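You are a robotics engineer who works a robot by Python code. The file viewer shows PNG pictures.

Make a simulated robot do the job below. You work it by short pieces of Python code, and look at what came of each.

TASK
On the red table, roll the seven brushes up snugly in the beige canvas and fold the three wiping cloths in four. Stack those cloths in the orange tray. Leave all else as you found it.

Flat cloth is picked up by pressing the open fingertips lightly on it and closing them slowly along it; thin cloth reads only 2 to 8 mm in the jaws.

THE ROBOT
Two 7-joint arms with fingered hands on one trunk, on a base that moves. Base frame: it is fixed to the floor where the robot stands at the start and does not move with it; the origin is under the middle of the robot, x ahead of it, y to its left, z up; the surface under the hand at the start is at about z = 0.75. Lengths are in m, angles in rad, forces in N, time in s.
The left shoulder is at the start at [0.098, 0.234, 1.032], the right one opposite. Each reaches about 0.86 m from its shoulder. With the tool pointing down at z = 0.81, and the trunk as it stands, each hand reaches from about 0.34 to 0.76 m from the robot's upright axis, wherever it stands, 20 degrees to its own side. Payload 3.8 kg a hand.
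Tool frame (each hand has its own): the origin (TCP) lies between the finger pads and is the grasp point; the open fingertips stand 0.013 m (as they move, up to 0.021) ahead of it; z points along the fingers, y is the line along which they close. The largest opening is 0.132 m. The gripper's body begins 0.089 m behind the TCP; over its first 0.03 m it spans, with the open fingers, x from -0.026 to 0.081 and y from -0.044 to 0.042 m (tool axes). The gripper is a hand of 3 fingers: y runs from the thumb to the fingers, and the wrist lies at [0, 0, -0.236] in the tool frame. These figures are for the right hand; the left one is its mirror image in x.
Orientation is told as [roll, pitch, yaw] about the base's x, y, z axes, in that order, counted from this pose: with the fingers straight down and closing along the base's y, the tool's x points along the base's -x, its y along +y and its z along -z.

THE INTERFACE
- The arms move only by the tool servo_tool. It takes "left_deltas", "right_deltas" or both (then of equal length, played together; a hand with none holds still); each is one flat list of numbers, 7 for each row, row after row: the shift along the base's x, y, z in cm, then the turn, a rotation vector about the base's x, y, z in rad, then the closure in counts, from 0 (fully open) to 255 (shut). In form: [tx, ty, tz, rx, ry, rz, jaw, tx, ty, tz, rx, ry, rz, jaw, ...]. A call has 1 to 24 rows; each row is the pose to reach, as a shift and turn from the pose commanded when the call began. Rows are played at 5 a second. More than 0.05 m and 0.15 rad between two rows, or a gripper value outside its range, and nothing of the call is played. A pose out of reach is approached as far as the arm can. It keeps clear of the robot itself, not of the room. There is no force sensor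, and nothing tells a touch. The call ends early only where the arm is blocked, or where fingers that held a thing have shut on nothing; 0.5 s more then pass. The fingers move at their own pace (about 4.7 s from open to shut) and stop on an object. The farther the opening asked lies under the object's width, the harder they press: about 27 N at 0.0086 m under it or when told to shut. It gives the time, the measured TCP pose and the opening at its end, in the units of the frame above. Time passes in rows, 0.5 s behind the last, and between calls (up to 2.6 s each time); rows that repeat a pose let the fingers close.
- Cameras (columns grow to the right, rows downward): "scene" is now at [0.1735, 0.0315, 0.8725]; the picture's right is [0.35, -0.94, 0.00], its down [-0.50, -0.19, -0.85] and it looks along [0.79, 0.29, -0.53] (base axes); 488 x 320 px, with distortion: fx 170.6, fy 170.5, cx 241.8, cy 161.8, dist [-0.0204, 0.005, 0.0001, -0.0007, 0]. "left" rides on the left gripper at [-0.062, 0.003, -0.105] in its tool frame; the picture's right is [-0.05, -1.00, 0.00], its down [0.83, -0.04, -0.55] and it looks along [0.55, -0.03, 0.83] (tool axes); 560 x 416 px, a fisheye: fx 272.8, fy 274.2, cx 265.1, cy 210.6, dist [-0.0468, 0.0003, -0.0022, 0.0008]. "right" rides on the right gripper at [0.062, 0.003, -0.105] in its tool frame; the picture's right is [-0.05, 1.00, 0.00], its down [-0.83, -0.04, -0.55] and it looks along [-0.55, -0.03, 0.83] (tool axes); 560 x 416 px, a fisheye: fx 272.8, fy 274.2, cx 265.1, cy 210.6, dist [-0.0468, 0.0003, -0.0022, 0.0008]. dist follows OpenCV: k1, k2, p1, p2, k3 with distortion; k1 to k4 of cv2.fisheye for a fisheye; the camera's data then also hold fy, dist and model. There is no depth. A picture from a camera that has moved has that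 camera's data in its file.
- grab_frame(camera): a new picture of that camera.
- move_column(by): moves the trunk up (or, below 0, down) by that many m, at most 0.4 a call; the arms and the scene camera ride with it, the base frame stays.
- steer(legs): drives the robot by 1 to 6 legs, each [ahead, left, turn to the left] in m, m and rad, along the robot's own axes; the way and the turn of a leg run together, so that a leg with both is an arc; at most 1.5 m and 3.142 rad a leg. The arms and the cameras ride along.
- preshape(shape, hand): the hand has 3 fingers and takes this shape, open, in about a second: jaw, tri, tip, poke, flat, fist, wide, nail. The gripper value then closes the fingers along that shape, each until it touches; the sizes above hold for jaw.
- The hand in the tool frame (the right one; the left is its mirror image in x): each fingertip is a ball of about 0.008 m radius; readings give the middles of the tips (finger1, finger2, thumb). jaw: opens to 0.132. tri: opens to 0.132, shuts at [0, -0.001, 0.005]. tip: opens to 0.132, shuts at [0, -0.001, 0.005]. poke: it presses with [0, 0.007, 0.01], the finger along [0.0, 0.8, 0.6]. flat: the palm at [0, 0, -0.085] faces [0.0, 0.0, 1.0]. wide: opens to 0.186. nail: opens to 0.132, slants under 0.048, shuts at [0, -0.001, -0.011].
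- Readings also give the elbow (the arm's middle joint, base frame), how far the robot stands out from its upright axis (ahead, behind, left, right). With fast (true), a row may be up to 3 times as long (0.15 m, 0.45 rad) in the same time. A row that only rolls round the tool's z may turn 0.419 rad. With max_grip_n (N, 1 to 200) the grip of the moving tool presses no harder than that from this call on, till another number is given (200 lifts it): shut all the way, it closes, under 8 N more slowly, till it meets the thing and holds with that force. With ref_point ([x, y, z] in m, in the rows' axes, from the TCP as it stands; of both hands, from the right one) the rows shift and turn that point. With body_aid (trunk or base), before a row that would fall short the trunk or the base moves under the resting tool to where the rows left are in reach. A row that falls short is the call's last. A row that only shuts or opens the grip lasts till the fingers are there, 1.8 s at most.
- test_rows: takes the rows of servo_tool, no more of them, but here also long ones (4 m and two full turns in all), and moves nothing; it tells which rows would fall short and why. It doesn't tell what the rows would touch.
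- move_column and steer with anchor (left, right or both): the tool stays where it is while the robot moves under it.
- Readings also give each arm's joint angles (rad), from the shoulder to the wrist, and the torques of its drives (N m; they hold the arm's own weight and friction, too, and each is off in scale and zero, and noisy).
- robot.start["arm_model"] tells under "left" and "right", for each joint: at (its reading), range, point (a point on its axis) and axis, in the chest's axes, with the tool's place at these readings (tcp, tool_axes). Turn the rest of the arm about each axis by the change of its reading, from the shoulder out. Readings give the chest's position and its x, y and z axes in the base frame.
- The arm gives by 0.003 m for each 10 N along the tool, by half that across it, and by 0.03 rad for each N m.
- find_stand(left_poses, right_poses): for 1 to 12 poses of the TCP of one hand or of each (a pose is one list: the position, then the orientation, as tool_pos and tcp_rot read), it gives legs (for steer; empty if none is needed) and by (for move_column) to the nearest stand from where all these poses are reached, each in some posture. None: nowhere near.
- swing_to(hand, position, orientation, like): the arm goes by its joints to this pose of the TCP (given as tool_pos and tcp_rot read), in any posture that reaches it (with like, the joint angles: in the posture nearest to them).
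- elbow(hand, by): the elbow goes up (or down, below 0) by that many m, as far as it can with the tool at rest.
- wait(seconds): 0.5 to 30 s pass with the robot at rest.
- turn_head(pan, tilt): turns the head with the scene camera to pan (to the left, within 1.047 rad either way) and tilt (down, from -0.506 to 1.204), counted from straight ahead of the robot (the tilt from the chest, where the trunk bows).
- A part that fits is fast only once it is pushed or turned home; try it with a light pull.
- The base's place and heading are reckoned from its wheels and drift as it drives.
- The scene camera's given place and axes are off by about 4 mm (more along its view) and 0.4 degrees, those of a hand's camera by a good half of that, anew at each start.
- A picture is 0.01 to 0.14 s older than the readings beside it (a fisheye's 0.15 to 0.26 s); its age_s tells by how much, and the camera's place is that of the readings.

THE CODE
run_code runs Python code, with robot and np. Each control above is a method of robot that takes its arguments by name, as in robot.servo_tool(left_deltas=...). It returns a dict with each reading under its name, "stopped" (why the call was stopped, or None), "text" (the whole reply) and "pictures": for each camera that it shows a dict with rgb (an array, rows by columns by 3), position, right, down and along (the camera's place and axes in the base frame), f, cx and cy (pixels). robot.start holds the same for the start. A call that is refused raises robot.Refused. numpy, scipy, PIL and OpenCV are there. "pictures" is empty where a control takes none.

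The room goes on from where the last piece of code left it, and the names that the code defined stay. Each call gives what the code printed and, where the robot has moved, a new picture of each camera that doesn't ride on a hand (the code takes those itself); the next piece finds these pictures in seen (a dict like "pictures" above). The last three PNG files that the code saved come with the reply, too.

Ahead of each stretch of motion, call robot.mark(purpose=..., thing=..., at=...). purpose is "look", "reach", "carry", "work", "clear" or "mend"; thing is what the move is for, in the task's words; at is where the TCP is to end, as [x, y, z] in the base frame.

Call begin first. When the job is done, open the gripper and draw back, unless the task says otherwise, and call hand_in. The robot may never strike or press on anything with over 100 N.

Request:
begin()

```text
The code runs in /workdir/runs/start0.
time: 0.0
left_tool_pos: [0.3888, 0.2725, 0.9367]
left_tcp_rot: [-0.002, -0.005, -0.005]
left_width: 0.1319
left_shape: jaw
left_fingertips: [[-0.0117, 0.0742, 0.0043], [0.0123, 0.0748, 0.0044], [-0.0003, -0.0757, 0.0045]]
left_joint angles: [2.11, 1.705, -1.129, 2.241, -1.141, 1.695, -0.503]
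left_joint torques: [7.94, 1.35, 5.86, -2.13, -0.09, 0.01, -0.05]
left_elbow: [0.2239, 0.518, 1.1228]
right_tool_pos: [0.5756, -0.1089, 0.928]
right_tcp_rot: [-0.003, 0.003, -0.002]
right_width: 0.1319
right_shape: jaw
right_fingertips: [[0.0119, 0.074, 0.0053], [-0.0117, 0.0739, 0.0052], [-0.0002, -0.0753, 0.0039]]
right_joint angles: [2.271, 0.934, -1.36, 1.407, -1.321, 1.696, 2.566]
right_joint torques: [15.39, 2.92, 5.54, -1.86, -0.22, -0.17, -0.26]
right_elbow: [0.3911, -0.3389, 1.1221]
trunk travel left (down, up): [-0.326, 0.155]
robot x, y, heading: [-0.0012, 0.0046, -0.0]
stands out: [0.63, 0.28, 0.59, 0.41]
chest position: [0.0508, -0.0002, 1.026]
chest axes: [[0.8585, 0.0, -0.5127], [0.0, 1.0, 0.0], [0.5127, 0.0, 0.8585]]
head pan, tilt: [0.356, 0.562]
at 0 s; pictures: scene
```

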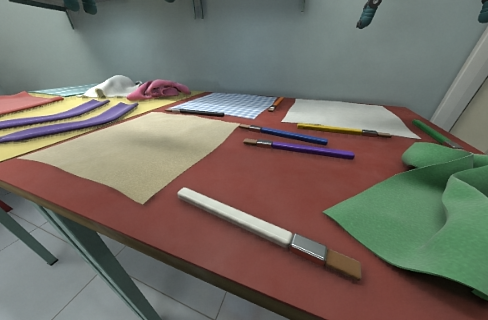

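```python
import numpy as np, cv2, json
from PIL import Image
print(robot.start.keys())
print(robot.start['arm_model'])
def save(p,name,scale=2):
    im=Image.fromarray(np.asarray(p['rgb']).astype(np.uint8))
    im=im.resize((im.width*scale,im.height*scale),Image.LANCZOS); im.save(name)
for c in ['scene','left','right']:
    r=robot.grab_frame(camera=c)
    p=r['pictures'][c]
    print({k:v for k,v in p.items() if k!='rgb'})
    save(p,c+'.png',3 if c=='scene' else 2)
print(r['text'])
```

```text
dict_keys(['stopped', 'text', 'time', 'left_tool_pos', 'left_tcp_rot', 'left_width', 'left_shape', 'left_fingertips', 'left_joint angles', 'left_joint torques', 'left_elbow', 'right_tool_pos', 'right_tcp_rot', 'right_width', 'right_shape', 'right_fingertips', 'right_joint angles', 'right_joint torques', 'right_elbow', 'trunk travel left (down, up)', 'robot x, y, heading', 'stands out', 'chest position', 'chest axes', 'head pan, tilt', 'pictures', 'arm_model'])
{'left': {'at': [2.11028, 1.70554, -1.1294, 2.24048, -1.14127, 1.69471, -0.50283], 'range': [[-1.15192, 2.96706], [-0.40143, 2.56563], [-2.56563, 2.56563], [0.03491, 2.51327], [-2.86234, 2.86234], [-2.00713, 2.00713], [-3.00197, 3.00197]], 'point': [[0.02, 0.1739, 0.0], [0.0375, 0.2338, 0.0295], [0.0512, 0.3225, 0.0655], [0.0992, 0.5181, 0.1715], [0.1448, 0.4493, 0.2273], [0.2137, 0.2728, 0.2986], [0.2422, 0.2727, 0.2515]], 'axis': [[0.0, -0.9553, -0.2955], [-0.5137, -0.2536, 0.8197], [-0.1411, -0.9174, -0.3722], [0.826, 0.0981, -0.5551], [-0.3403, 0.8719, -0.3522], [0.7525, 0.4771, 0.454], [-0.5175, 0.002, 0.8557]], 'slides': [False, False, False, False, False, False, False], 'tcp': [0.336, 0.2724, 0.0964], 'tool_axes': [[-0.8557, 0.0056, -0.5175], [0.0058, 1.0, 0.0012], [0.5175, -0.002, -0.8557]]}, 'right': {'at': [2.27032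, 0.93358, -1.36031, 1.40743, -1.32174, 1.69646, 2.56494], 'range': [[-1.15192, 2.96706], [-0.40143, 2.56563], [-2.56563, 2.56563], [0.03491, 2.51327], [-2.86234, 2.86234], [-2.00713, 2.00713], [-3.00197, 3.00197]], 'point': [[0.02, -0.1739, 0.0], [0.0356, -0.233, 0.032], [0.0953, -0.2729, 0.0969], [0.2435, -0.339, 0.2564], [0.2986, -0.2762, 0.311], [0.3805, -0.108, 0.3881], [0.4085, -0.1082, 0.3408]], 'axis': [[0.0, -0.9553, 0.2955], [0.6438, -0.2261, -0.731], [0.6167, -0.4122, 0.6707], [-0.7243, 0.0367, 0.6885], [0.4046, 0.8312, 0.3813], [-0.7196, 0.5467, -0.428], [0.5091, -0.0038, -0.8607]], 'slides': [False, False, False, False, False, False, False], 'tcp': [0.5008, -0.1089, 0.1847], 'tool_axes': [[-0.8607, 0.0017, -0.5091], [0.0034, 1.0, -0.0024], [0.5091, -0.0038, -0.8607]]}}
{'position': array([0.1735, 0.0315, 0.8725]), 'right': array([ 0.3479, -0.9375,  0.    ]), 'down': array([-0.4995, -0.1854, -0.8462]), 'along': array([ 0.7934,  0.2944, -0.5328]), 'f': 170.6, 'cx': 241.8, 'cy': 161.8, 'fy': 170.5, 'dist': array([-0.0204,  0.005 ,  0.0001, -0.0007,  0.    ]), 'model': 'radial', 'age_s': 0.025}
{'position': array([0.4503, 0.2759, 1.0416]), 'right': array([ 0.0452, -0.9989,  0.0042]), 'down': array([-0.8332, -0.0355,  0.5518]), 'along': array([-0.5511, -0.0285, -0.834 ]), 'f': 272.8, 'cx': 265.1, 'cy': 210.6, 'fy': 274.2, 'dist': array([-0.0468,  0.0003, -0.0022,  0.0008]), 'model': 'fisheye', 'age_s': 0.205}
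{'position': array([ 0.5145, -0.1061,  1.0341]), 'right': array([ 0.0544,  0.9986, -0.0059]), 'down': array([ 0.8337, -0.0422,  0.5506]), 'along': array([ 0.5495, -0.0349, -0.8348]), 'f': 272.8, 'cx': 265.1, 'cy': 210.6, 'fy': 274.2, 'dist': array([-0.0468,  0.0003, -0.0022,  0.0008]), 'model': 'fisheye', 'age_s': 0.241}
taken
at 0 s; pictures: scene.png, left.png, right.png
```

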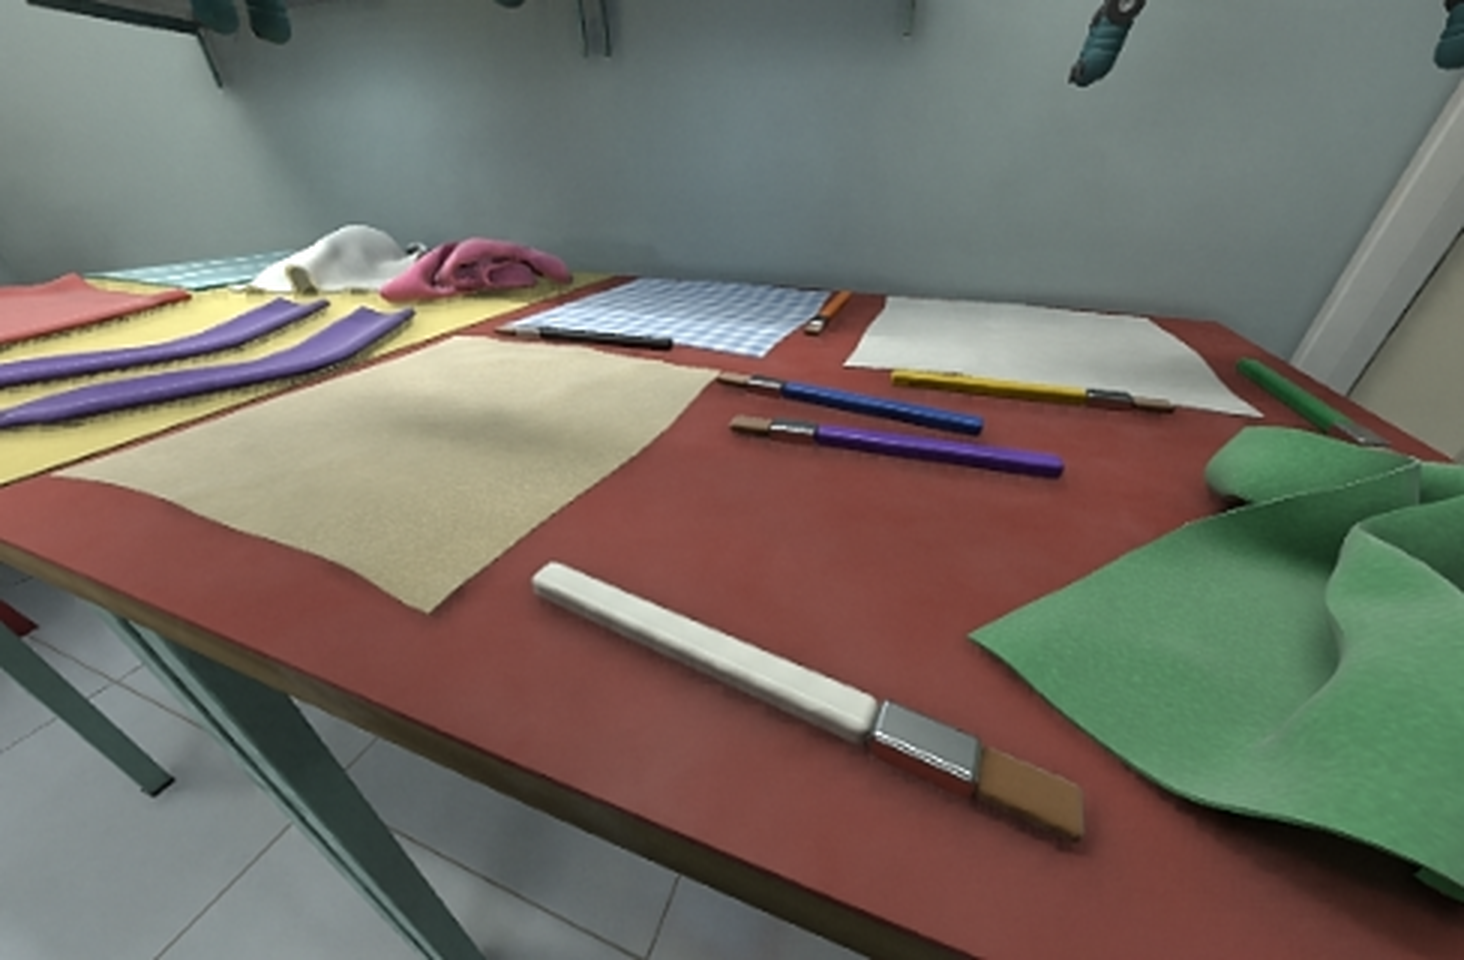

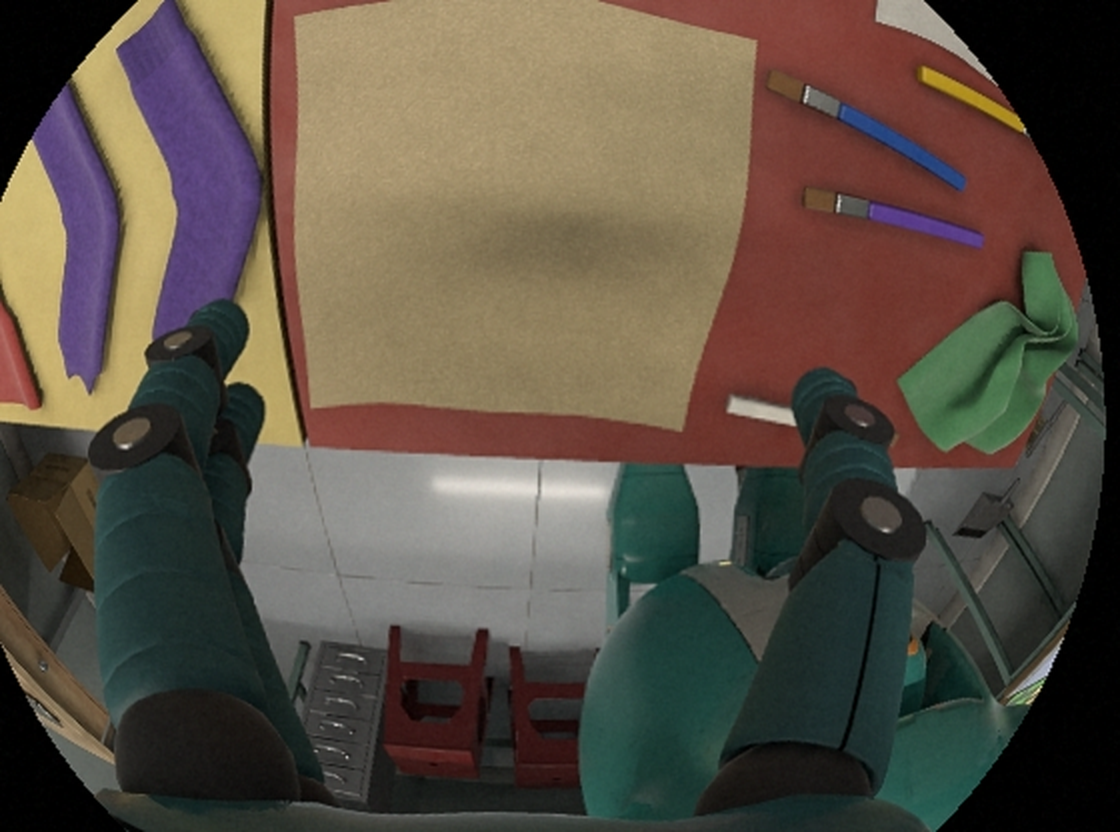

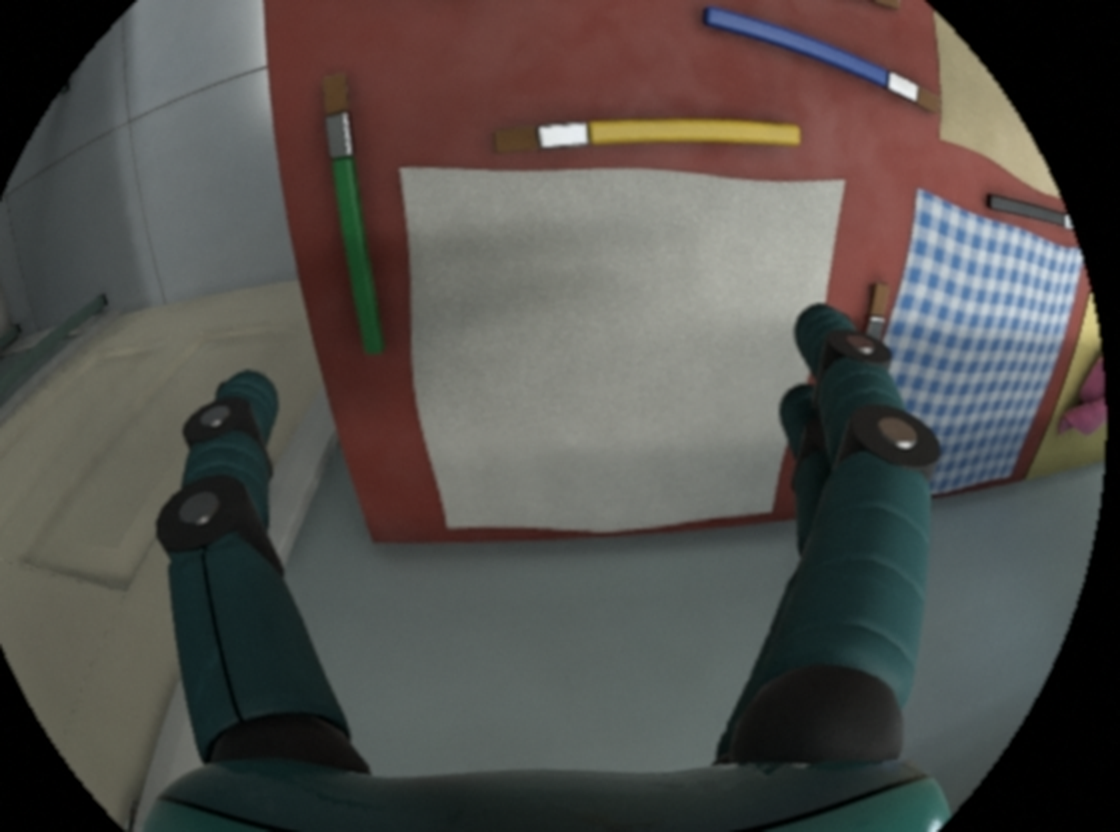

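```python
from scipy.spatial.transform import Rotation as Rot
from PIL import ImageDraw
def project(p,P):
    P=np.asarray(P,float); d=P-p['position']
    x=d@p['right']; y=d@p['down']; z=d@p['along']
    k=p['dist']
    if p['model']=='fisheye':
        r=np.hypot(x,y); th=np.arctan2(r,z)
        td=th*(1+k[0]*th**2+k[1]*th**4+k[2]*th**6+k[3]*th**8)
        s=td/np.maximum(r,1e-9)
        u=p['f']*x*s+p['cx']; v=p['fy']*y*s+p['cy']; ok=th<1.2
    else:
        zz=np.maximum(z,1e-6); a=x/zz;b=y/zz; r2=a*a+b*b
        rad=1+k[0]*r2+k[1]*r2**2+k[4]*r2**3
        u=p['f']*(a*rad+2*k[2]*a*b+k[3]*(r2+2*a*a))+p['cx']
        v=p['fy']*(b*rad+k[2]*(r2+2*b*b)+2*k[3]*a*b)+p['cy']; ok=(z>0)&(r2<5)
    return u,v,ok
def ray(p,u,v):
    K=np.array([[p['f'],0,p['cx']],[0,p['fy'],p['cy']],[0,0,1]])
    pt=np.array([[[u,v]]],float)
    if p['model']=='fisheye':
        a,b=cv2.fisheye.undistortPoints(pt,K,np.array(p['dist'],float))[0,0]
    else:
        a,b=cv2.undistortPoints(pt,K,np.array(p['dist'],float))[0,0]
    d=a*p['right']+b*p['down']+p['along']; return d/np.linalg.norm(d)
def hit(p,u,v,z=0.75):
    d=ray(p,u,v); t=(z-p['position'][2])/d[2]; return p['position']+t*d
def tri(obs):
    A=np.zeros((3,3));b=np.zeros(3)
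    for p,u,v in obs:
        d=ray(p,u,v); M=np.eye(3)-np.outer(d,d); A+=M; b+=M@p['position']
    X=np.linalg.solve(A,b)
    return X,[float(np.linalg.norm(np.cross(X-p['position'],ray(p,u,v)))) for p,u,v in obs]
def ortho(p,xr=(0.15,0.95),yr=(-0.45,0.6),z=0.75,res=0.001,grid=0.05,name=None,pts=None):
    xs=np.arange(xr[1],xr[0],-res); ys=np.arange(yr[1],yr[0],-res)
    X,Y=np.meshgrid(xs,ys,indexing='ij')
    u,v,ok=project(p,np.stack([X,Y,np.full_like(X,z)],-1))
    u=np.where(ok,u,-10);v=np.where(ok,v,-10)
    im=cv2.remap(np.asarray(p['rgb']).astype(np.uint8),u.astype(np.float32),v.astype(np.float32),cv2.INTER_CUBIC)
    if name:
        I=Image.fromarray(im); D=ImageDraw.Draw(I,'RGBA')
        for x in np.arange(np.ceil(xr[0]/grid)*grid,xr[1],grid):
            r=(xr[1]-x)/res; D.line([(0,r),(I.width,r)],fill=(255,255,255,60)); D.text((2,r),'%.2f'%x,fill=(255,255,0,255))
        for y in np.arange(np.ceil(yr[0]/grid)*grid,yr[1],grid):
            c=(yr[1]-y)/res; D.line([(c,0),(c,I.height)],fill=(255,255,255,60)); D.text((c+2,2),'%.2f'%y,fill=(255,255,0,255))
        for q in (pts or []):
            r=(xr[1]-q[0])/res;c=(yr[1]-q[1])/res; D.ellipse([c-3,r-3,c+3,r+3],outline=(255,0,255,255))
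        I.save(name)
    return im
def grab(c): return robot.grab_frame(camera=c)['pictures'][c]
P0={c:grab(c) for c in ['scene','left','right']}
for c in P0: ortho(P0[c],name='o_'+c+'.png')
print(tri([(P0['scene'],428/3,612/3),(P0['left'],683/2,431/2)]))
print(tri([(P0['scene'],720/3,373/3),(P0['left'],757/2,41/2),(P0['right'],940/2,138/2)]))
print(tri([(P0['scene'],845/3,365/3),(P0['left'],877/2,21/2),(P0['right'],846/2,180/2)]))
print(tri([(P0['scene'],1263/3,415/3),(P0['right'],400/2,168/2)]))
```

```text
(array([0.25193862, 0.16335228, 0.74834856]), [0.001222865427962518, 0.00122286542796253])
(array([0.50473072, 0.15543289, 0.74605985]), [0.0030013073339176448, 0.0039199722172613026, 0.00219900716873834])
(array([0.5472379, 0.0744238, 0.7488979]), [0.002321792435295259, 0.003704352658400391, 0.002198821742288211])
(array([ 0.54213812, -0.175137  ,  0.74911899]), [0.0024442350274386676, 0.0024442350274387213])
at 0 s; pictures: o_scene.png, o_left.png, o_right.png
```

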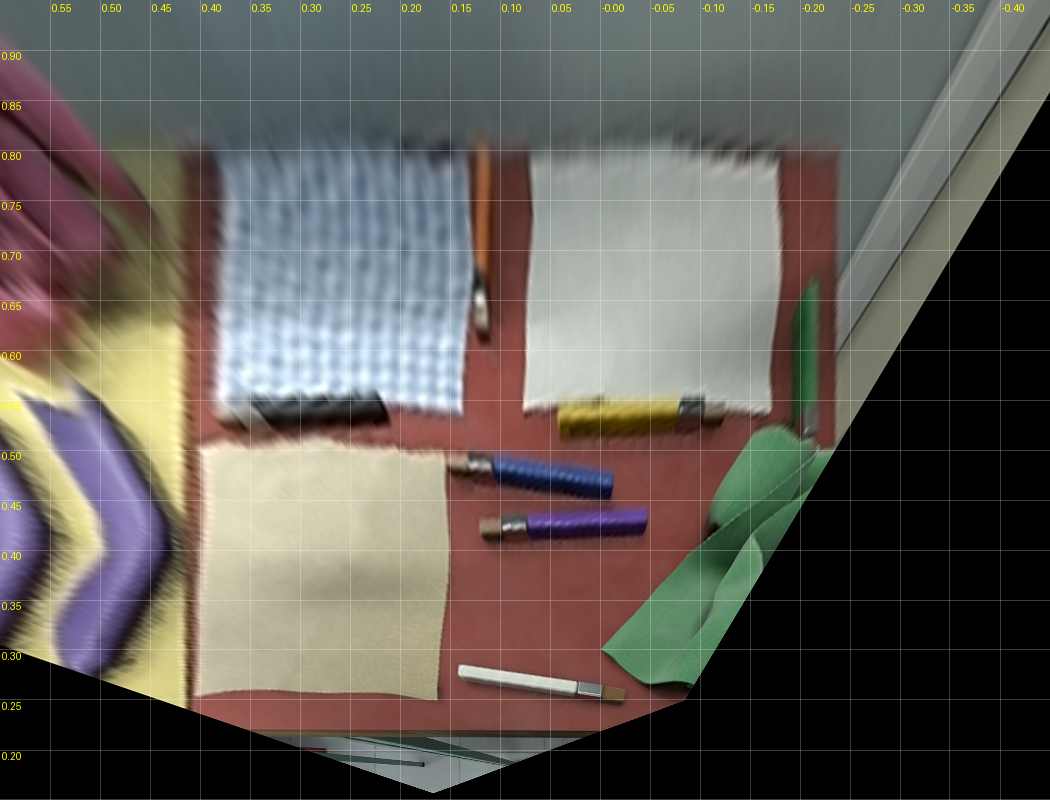

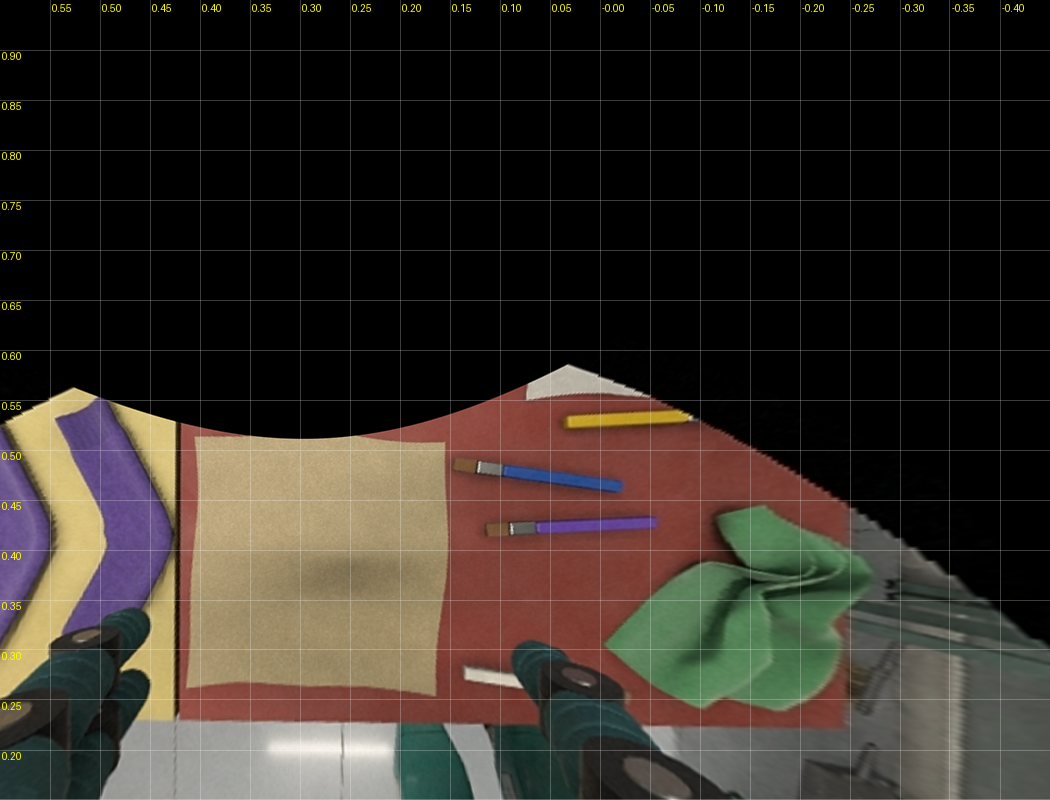

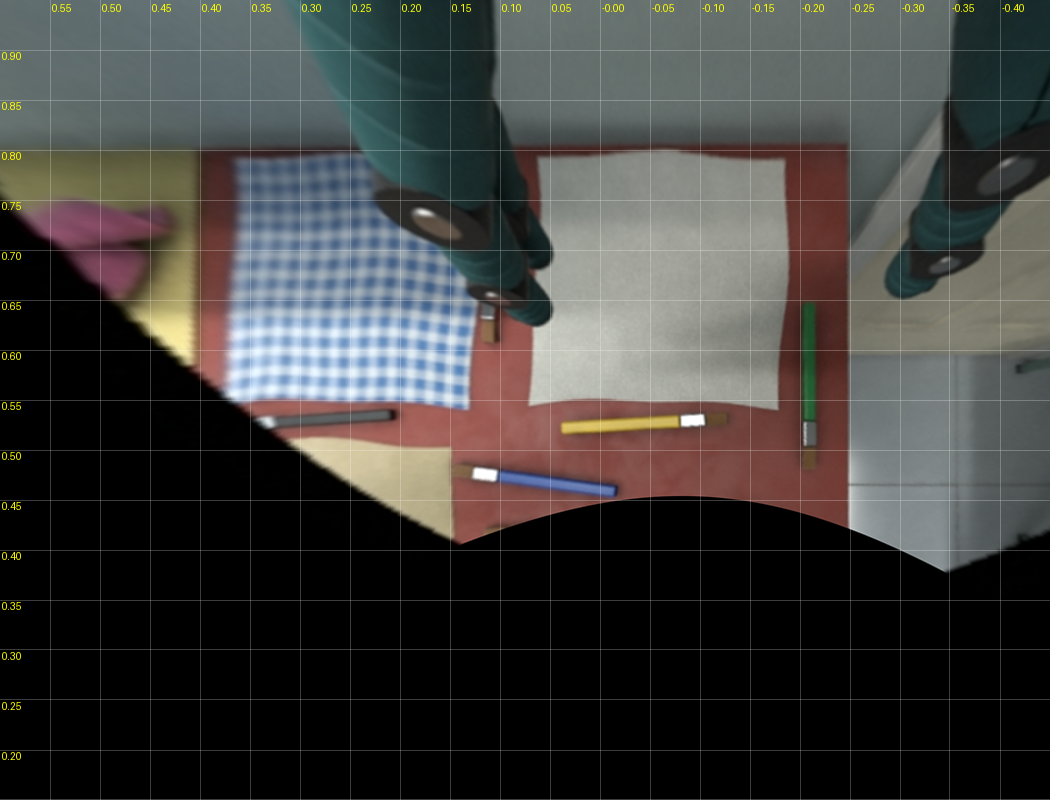

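```python
robot.mark(purpose="look",thing="orange tray",at=[0.389,0.272,0.937])
r=robot.turn_head(pan=1.047,tilt=0.0); pL=r['pictures'].get('scene') or grab('scene'); save(pL,'hl.png',3)
print(r['text'])
```

```text
time: 1.4
left_tool_pos: [0.3888, 0.2725, 0.9367]
left_tcp_rot: [-0.002, -0.005, -0.005]
left_width: 0.1319
left_shape: jaw
left_fingertips: [[-0.0117, 0.0742, 0.0043], [0.0123, 0.0748, 0.0044], [-0.0003, -0.0757, 0.0045]]
left_joint angles: [2.11, 1.705, -1.129, 2.241, -1.141, 1.695, -0.503]
left_joint torques: [7.95, 1.45, 5.93, -2.06, -0.07, 0.05, -0.05]
left_elbow: [0.2239, 0.518, 1.1228]
right_tool_pos: [0.5756, -0.1089, 0.928]
right_tcp_rot: [-0.003, 0.003, -0.002]
right_width: 0.1319
right_shape: jaw
right_fingertips: [[0.0119, 0.074, 0.0053], [-0.0117, 0.0739, 0.0052], [-0.0002, -0.0753, 0.0039]]
right_joint angles: [2.271, 0.934, -1.36, 1.407, -1.321, 1.696, 2.566]
right_joint torques: [15.47, 3.1, 5.35, -1.85, -0.22, -0.19, -0.22]
right_elbow: [0.3911, -0.3389, 1.1221]
trunk travel left (down, up): [-0.326, 0.155]
robot x, y, heading: [-0.0012, 0.0046, -0.0]
stands out: [0.63, 0.28, 0.59, 0.41]
chest position: [0.0508, -0.0002, 1.026]
chest axes: [[0.8585, 0.0, -0.5127], [0.0, 1.0, 0.0], [0.5127, 0.0, 0.8585]]
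head pan, tilt: [0.602, 0.0]
cut short: leg 1
at 1 s; pictures: scene, hl.png
```

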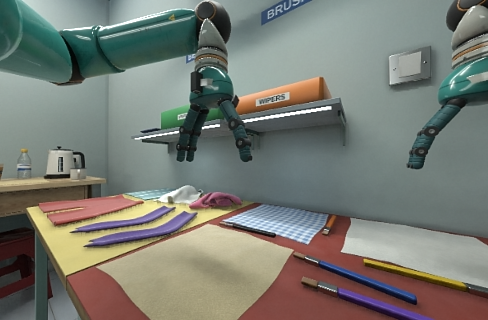

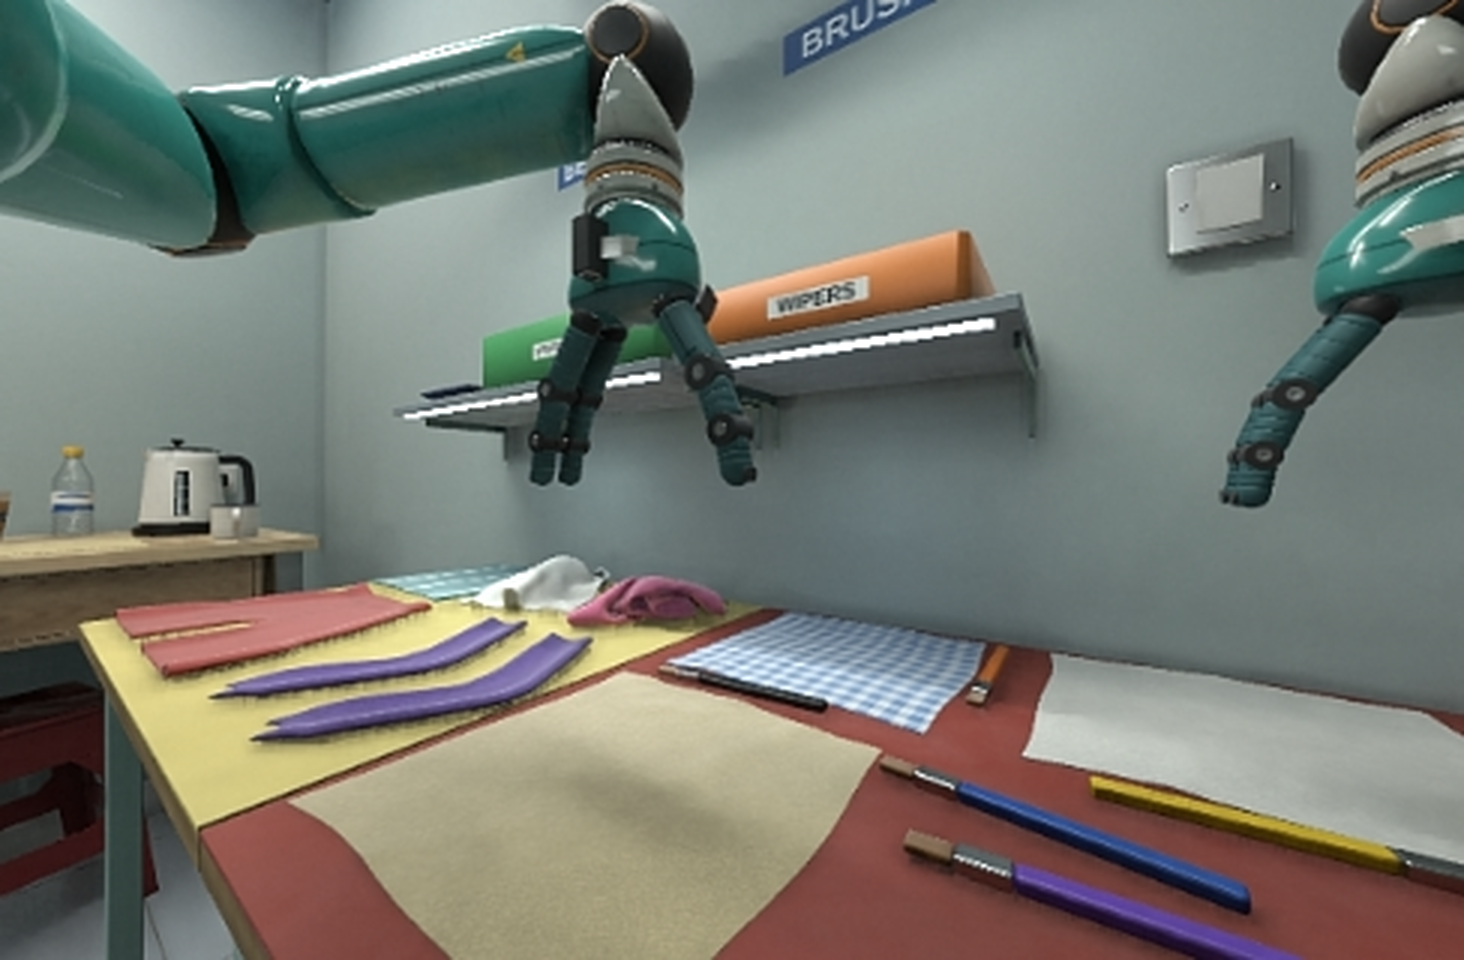

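```python
print({k:v for k,v in pL.items() if k!='rgb'})
def hitx(p,u,v,x):
    d=ray(p,u,v); t=(x-p['position'][0])/d[0]; return p['position']+t*d
def hity(p,u,v,y):
    d=ray(p,u,v); t=(y-p['position'][1])/d[1]; return p['position']+t*d
for wx in (0.81,0.83,0.86):
    a=hitx(pL,1040/3,368/3,wx); print('wall',wx,'shelf back right bottom',a,'bracket bottom',hitx(pL,1033/3,437/3,wx))
    f=hity(pL,1020/3,293/3,a[1]); print('  shelf front right top',f, hity(pL,1020/3,303/3,a[1]))
    for uv in [(968,298),(965,232),(715,345),(715,285),(483,385),(483,335),(395,410)]:
        print('  ',uv,hitx(pL,uv[0]/3,uv[1]/3,f[0]+0.01).round(3))
    print(' switch',hitx(pL,1168/3,168/3,wx),hitx(pL,1293/3,232/3,wx))
pl=grab('left');pr=grab('right')
ortho(pL,name='o_scene.png')
```

```text
{'position': array([0.1638, 0.0516, 0.9249]), 'right': array([ 0.5658, -0.8245,  0.    ]), 'down': array([-5.e-04, -3.e-04, -1.e+00]), 'along': array([ 8.245e-01,  5.658e-01, -6.000e-04]), 'f': 170.6, 'cx': 241.8, 'cy': 161.8, 'fy': 170.5, 'dist': array([-0.0204,  0.005 ,  0.0001, -0.0007,  0.    ]), 'model': 'radial', 'age_s': 0.022}
wall 0.81 shelf back right bottom [0.81       0.08141562 1.05187839] bracket bottom [0.81       0.08821953 0.97737863]
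  shelf front right top [0.56168822 0.08141562 1.05568786] [0.56111734 0.08141562 1.04868241]
   (968, 298) [0.572 0.116 1.062]
   (965, 232) [0.572 0.117 1.111]
   (715, 345) [0.572 0.344 1.063]
   (715, 285) [0.572 0.344 1.122]
   (483, 385) [0.572 0.755 1.069]
   (483, 335) [0.572 0.755 1.142]
   (395, 410) [0.572 1.035 1.057]
 switch [ 0.81       -0.02705248  1.23326686] [ 0.81       -0.11109131  1.14774381]
wall 0.83 shelf back right bottom [0.83       0.08233842 1.0558084 ] bracket bottom [0.83       0.08935291 0.97900286]
  shelf front right top [0.57400292 0.08233842 1.05973577] [0.57341438 0.08233842 1.05251349]
   (968, 298) [0.584 0.118 1.066]
   (965, 232) [0.584 0.119 1.117]
   (715, 345) [0.584 0.353 1.067]
   (715, 285) [0.584 0.353 1.128]
   (483, 385) [0.584 0.776 1.074]
   (483, 335) [0.584 0.777 1.148]
   (395, 410) [0.584 1.065 1.061]
 switch [ 0.83       -0.02948679  1.24281087] [ 0.83       -0.11612663  1.15464086]
wall 0.86 shelf back right bottom [0.86       0.08372262 1.0617034 ] bracket bottom [0.86       0.09105298 0.98143919]
  shelf front right top [0.59247499 0.08372262 1.06580763] [0.59185994 0.08372262 1.05826012]
   (968, 298) [0.602 0.12  1.073]
   (965, 232) [0.602 0.122 1.126]
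   (715, 345) [0.602 0.366 1.073]
   (715, 285) [0.602 0.366 1.137]
   (483, 385) [0.602 0.808 1.08 ]
   (483, 335) [0.602 0.809 1.158]
   (395, 410) [0.602 1.11  1.067]
 switch [ 0.86       -0.03313825  1.25712688] [ 0.86       -0.12367962  1.16498644]
at 1 s; pictures: o_scene.png
```

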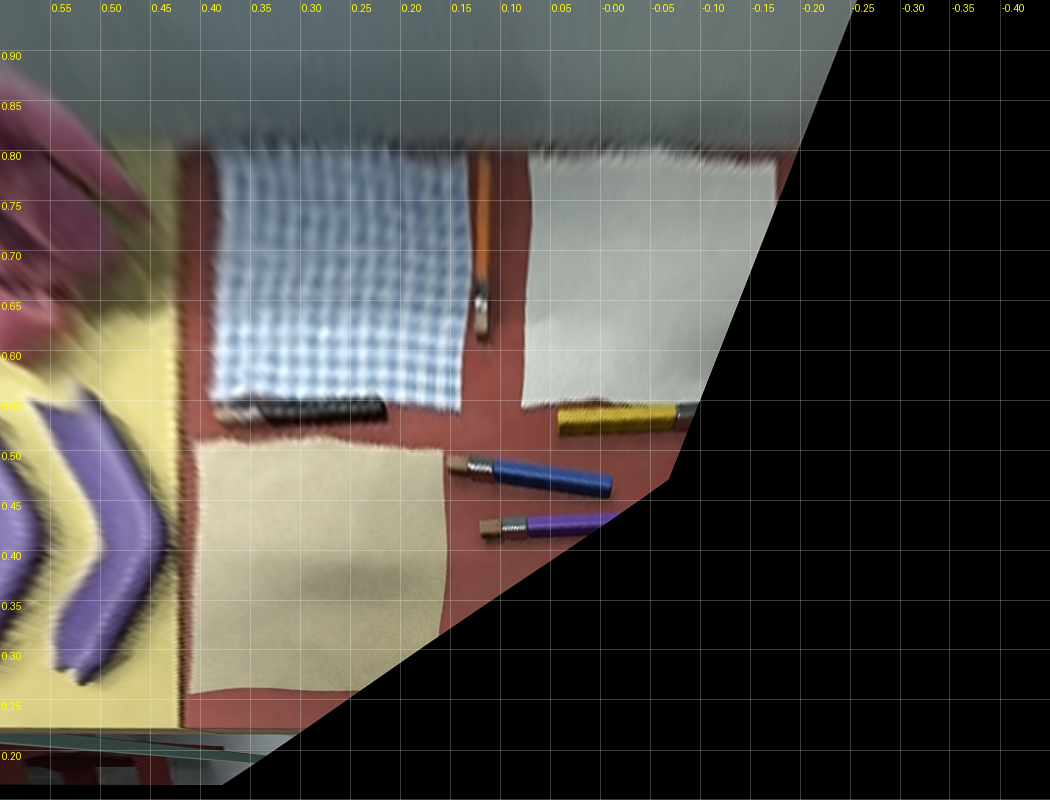

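```python
def crop(p,u0,v0,u1,v1,name,s=8,step=10):
    im=Image.fromarray(np.asarray(p['rgb']).astype(np.uint8)).crop((u0,v0,u1,v1)).resize(((u1-u0)*s,(v1-v0)*s),Image.BICUBIC)
    D=ImageDraw.Draw(im,'RGBA')
    for u in range((u0//step+1)*step,u1,step):
        c=(u-u0+0.5)*s; D.line([(c,0),(c,im.height)],fill=(255,255,255,45)); D.text((c+2,2),str(u),fill=(255,255,0,255))
    for v in range((v0//step+1)*step,v1,step):
        c=(v-v0+0.5)*s; D.line([(0,c),(im.width,c)],fill=(255,255,255,45)); D.text((2,c+2),str(v),fill=(255,255,0,255))
    im.save(name)
crop(P0['scene'],165,175,375,295,'a.png',s=7)
crop(pL,200,60,360,160,'b.png',s=8)
ortho(P0['right'],xr=(0.44,0.72),yr=(-0.27,0.16),z=0.756,res=0.0003,grid=0.02,name='c.png')
print(tri([(P0['scene'],906/3,35/3),(pL,1033/3,437/3)]))
print(tri([(P0['scene'],607/3,55/3),(pL,777/3,447/3)]))
print(tri([(P0['scene'],220/3,85/3),(pL,507/3,460/3)]))
```

```text
(array([0.81060939, 0.08872785, 0.97723549]), [0.000511326887109664, 0.0005113268871096879])
(array([0.8195638 , 0.41170685, 0.97990303]), [0.0010710601034239252, 0.0010710601034238918])
(array([0.79062997, 1.0431401 , 0.97731479]), [0.0016868848250949592, 0.0016868848250948308])
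at 1 s; pictures: a.png, b.png, c.png
```

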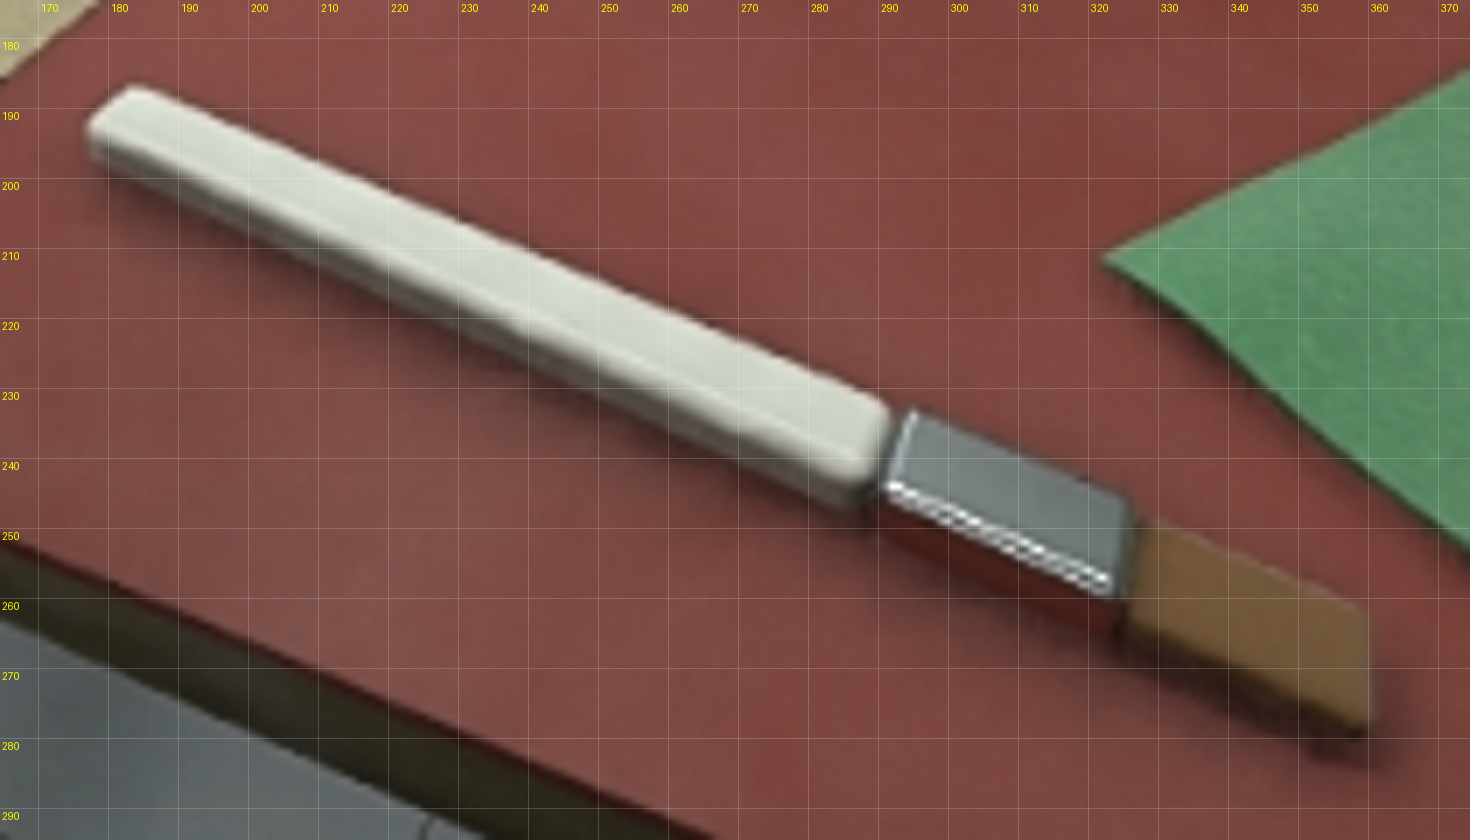

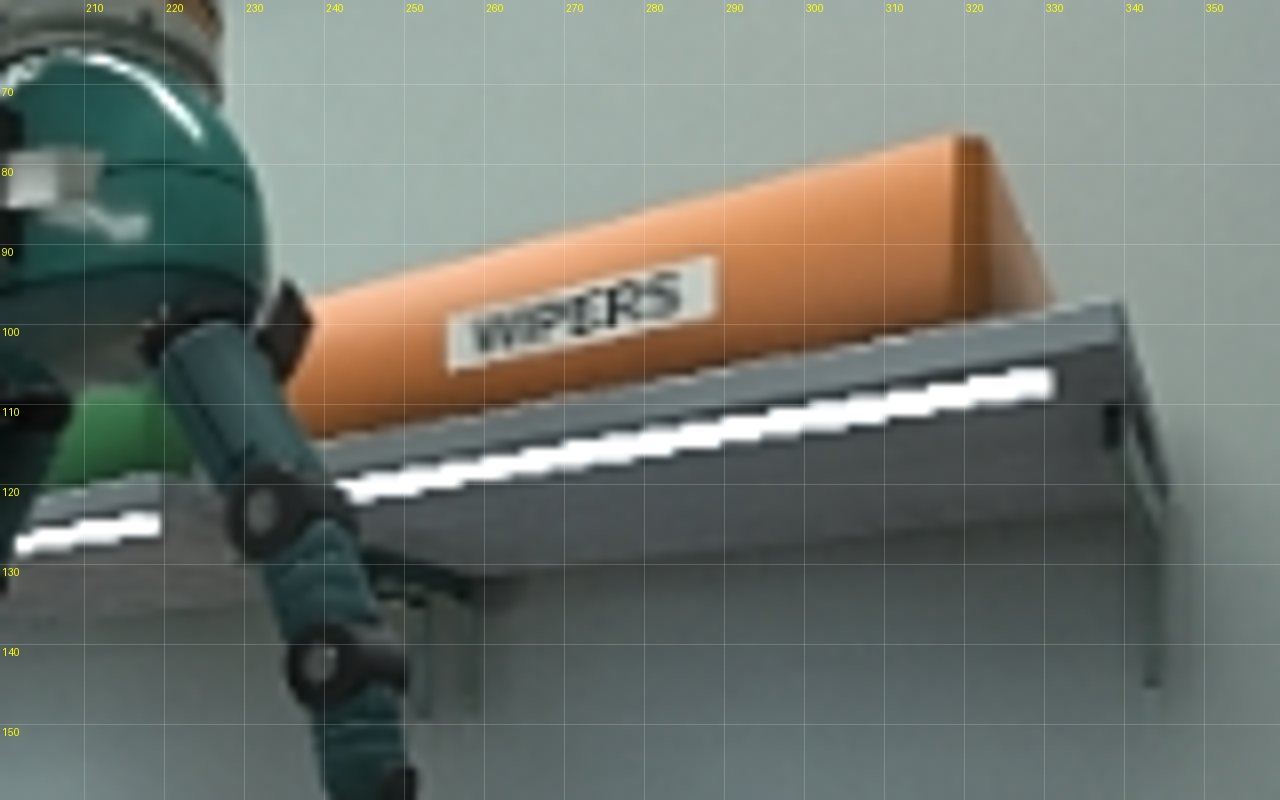

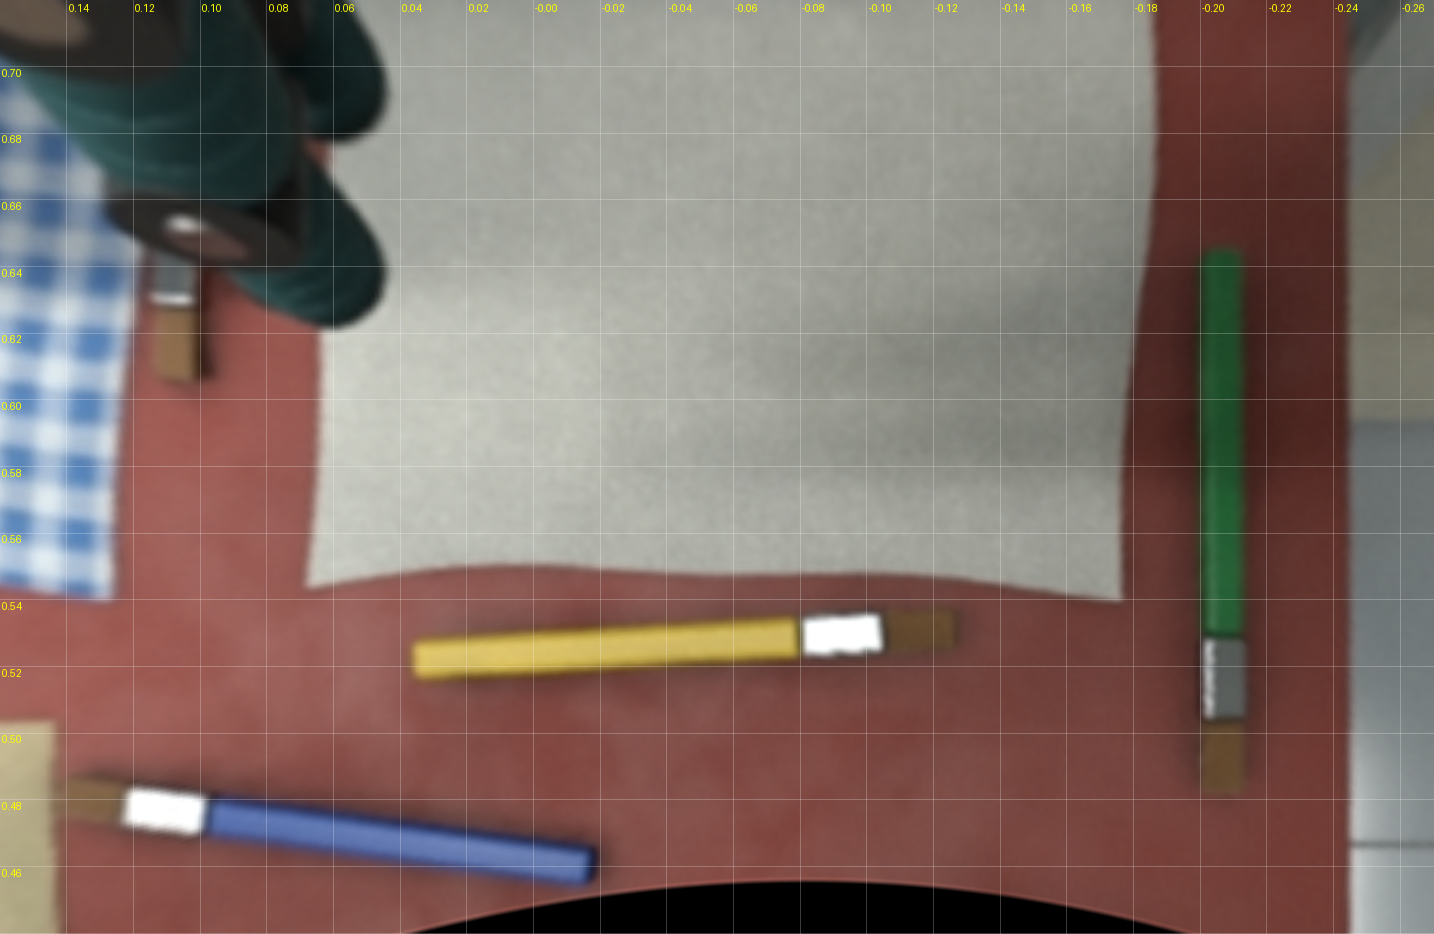

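```python
R0=np.diag([-1.,1,-1])
def RPY(r,p,y): return Rot.from_euler('xyz',[r,p,y]).as_matrix()@R0
def torpy(R): return Rot.from_matrix(R@R0).as_euler('xyz')
def ORI(yaw,pitch=0,roll=0):
    # yaw about the tool's own axis first, then lean about base y (pitch<0: fingers point ahead) and base x (roll>0: fingers point left)
    return Rot.from_rotvec([roll,0,0]).as_matrix()@Rot.from_rotvec([0,pitch,0]).as_matrix()@Rot.from_rotvec([0,0,yaw]).as_matrix()@R0
S=dict(robot.start); CMD={}
def upd(r):
    for k,v in r.items():
        if k!='pictures': S[k]=v
def meas(h): return np.array(S[h+'_tool_pos'],float),RPY(*S[h+'_tcp_rot'])
def sync(*hs):
    for h in (hs or ('left','right')):
        p,R=meas(h); CMD[h]=[p,R,CMD[h][2] if h in CMD else 0]
sync()
def J(w): return float(np.clip(255*(1-w/0.132),0,255))
def status():
    for h in ('left','right'):
        p,R=meas(h)
        print(h,'pos',p.round(4),'err',((p-CMD[h][0])*1000).round(1),'z',R[:,2].round(2),'y',R[:,1].round(2),'w',S[h+'_width'],'q',np.round(S[h+'_joint angles'],2),'elb',S[h+'_elbow'])
    print('t',S['time'],'base',S['robot x, y, heading'],'chest',S['chest position'],'stopped',S['stopped'])
def slerp(Ra,Rb,t): return Rot.from_rotvec(Rot.from_matrix(Rb@Ra.T).as_rotvec()*t).as_matrix()@Ra
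def ang(Ra,Rb): return np.linalg.norm(Rot.from_matrix(Rb@Ra.T).as_rotvec())
class Path:
    def __init__(s,h):
        s.h=h; s.rows=[]; s.p,s.R,s.j=CMD[h][0].copy(),CMD[h][1].copy(),CMD[h][2]
    def to(s,p=None,R=None,j=None,n=None,v=0.04,d=None,via=None,jnow=False):
        p=s.p+np.array(d,float) if d is not None else (s.p if p is None else np.array(p,float))
        R=s.R if R is None else R; j=s.j if j is None else j
        C=[s.p]+[np.array(q,float) for q in (via or [])]+[p]
        T=np.linspace(0,1,101); B=np.array([np.repeat(c[None],101,0) for c in C])
        while len(B)>1: B=B[:-1]*(1-T[None,:,None])+B[1:]*T[None,:,None]
        B=B[0]; L=np.r_[0,np.cumsum(np.linalg.norm(np.diff(B,axis=0),axis=1))]
        if n is None: n=int(max(1,np.ceil(L[-1]/v-1e-6),np.ceil(ang(s.R,R)/0.14)))
        for i in range(1,n+1):
            t=i/n
            q=np.array([np.interp(t*L[-1],L,B[:,k]) for k in range(3)]) if L[-1]>1e-7 else p
            s.rows.append((q,slerp(s.R,R,t),j if jnow else s.j+(j-s.j)*t))
        s.p,s.R,s.j=p,R,j; return s
    def hold(s,n,j=None):
        if j is not None: s.j=j
        s.rows+=[(s.p,s.R,s.j)]*n; return s
def flat(h,rows):
    p0,Rr,_=CMD[h]; out=[]
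    for p,R,j in rows: out+=list((p-p0)*100)+list(Rot.from_matrix(R@Rr.T).as_rotvec())+[int(round(j))]
    return [float(x) for x in out]
def run(*paths,quiet=False,**kw):
    n=max(len(P.rows) for P in paths)
    for P in paths: P.hold(n-len(P.rows))
    for a in range(0,n,24):
        args={P.h+'_deltas':flat(P.h,P.rows[a:a+24]) for P in paths}
        r=robot.servo_tool(**args,**kw); upd(r)
        for P in paths: CMD[P.h]=list(P.rows[a:a+24][-1])
        if r['stopped']:
            print('STOPPED',r['stopped']); print(r['text']); 
            for P in paths: sync(P.h)
            raise RuntimeError('stopped')
    if not quiet: status()
    return r
def test(*paths):
    n=max(len(P.rows) for P in paths)
    for P in paths: P.hold(n-len(P.rows))
    idx=np.unique(np.linspace(0,n-1,min(n,24)).round().astype(int))
    r=robot.test_rows(**{P.h+'_deltas':flat(P.h,[P.rows[i] for i in idx]) for P in paths}); print(r['text']); return r
def pose(p,R): return [float(x) for x in list(p)+list(torpy(R))]
H=np.pi/2
r=robot.find_stand(left_poses=[pose([0.53,0.29,0.75],ORI(H,-0.2)),pose([0.34,0.285,0.76],ORI(H)),pose([0.27,0.39,0.75],ORI(H)),pose([0.68,0.112,0.75],ORI(0,-0.4))],
  right_poses=[pose([0.565,-0.207,0.75],ORI(0)),pose([0.527,-0.045,0.75],ORI(H)),pose([0.265,0.06,0.75],ORI(H)),pose([0.34,0.285,0.76],ORI(H)),pose([0.27,0.18,0.75],ORI(H))])
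print(r['text'])
test(Path('right').to([0.565,-0.207,0.75],ORI(0),n=1).to([0.45,0,0.85],ORI(H),n=1).to([0.34,0.285,0.76],ORI(H),n=1));
test(Path('left').to([0.53,0.29,0.75],ORI(H,-0.2),n=1).to([0.34,0.285,0.76],ORI(H),n=1).to([0.27,0.39,0.75],ORI(H),n=1).to([0.68,0.112,0.75],ORI(0,-0.4),n=1));
```

```text
legs: []
by: -0.1
right hand would fall short: row 3 (row 3: the arm would meet the other arm; short by 0.135 m and 0.0 rad; the last pose is in reach with the trunk moved by -0.1 m; with body_aid the robot looks for a place from which the rows are in reach)
right fingertips at the last pose, as now bent (base frame): [[0.266, 0.273, 0.755], [0.266, 0.297, 0.755], [0.415, 0.285, 0.756]]
left hand would fall short: row 3, 4 (row 3: joint 2, 4 at its end (1 is at the shoulder); short by 0.032 m and 0.0 rad; another posture of the arm reaches the last pose; with body_aid the robot looks for a place from which the rows are in reach)
left fingertips at the last pose, as now bent (base frame): [[0.693, 0.186, 0.75], [0.671, 0.186, 0.741], [0.682, 0.037, 0.746]]
at 1 s; pictures: scene
```

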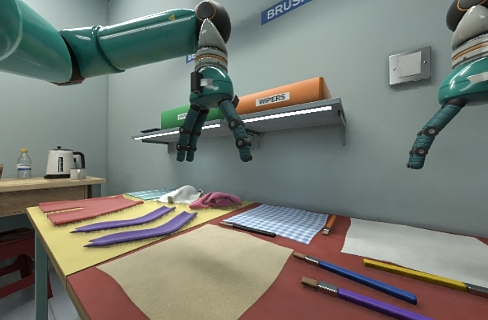

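```python
robot.mark(purpose="reach",thing="green brush",at=[0.56,-0.207,0.75])
r=robot.preshape(shape='nail',hand='right'); upd(r); print(S['right_fingertips'],S['right_width'])
sync()
run(Path('right').to([0.56,-0.207,0.79],ORI(0),j=J(0.026),n=14,via=[[0.56,-0.207,0.88]],jnow=True))
print(S['right_fingertips'],S['right_width'])
pr=grab('right'); save(pr,'r.png')
ortho(pr,xr=(0.46,0.68),yr=(-0.30,-0.10),z=0.757,res=0.00025,grid=0.01,name='c.png');
```

```text
[[0.0119, 0.074, 0.0053], [-0.0117, 0.0739, 0.0052], [-0.0002, -0.0753, 0.0039]] 0.1319
left pos [0.3888 0.2725 0.9367] err [0. 0. 0.] z [ 0. -0. -1.] y [ 0.01  1.   -0.  ] w 0.1319 q [ 2.11  1.7  -1.13  2.24 -1.14  1.7  -0.5 ] elb [0.2239, 0.518, 1.1228]
right pos [ 0.5599 -0.2067  0.7903] err [-0.1  0.3  0.3] z [-0.01 -0.   -1.  ] y [ 0.  1. -0.] w 0.0252 q [ 1.98  1.17 -1.41  1.65 -1.48  1.46  2.5 ] elb [0.3591, -0.4242, 1.0601]
t 5.5 base [-0.0012, 0.0046, -0.0] chest [0.0508, -0.0002, 1.0261] stopped None
[[0.0119, 0.0214, -0.0114], [-0.0118, 0.0208, -0.0114], [-0.0001, -0.022, -0.0116]] 0.0252
at 5 s; pictures: scene, r.png, c.png
```

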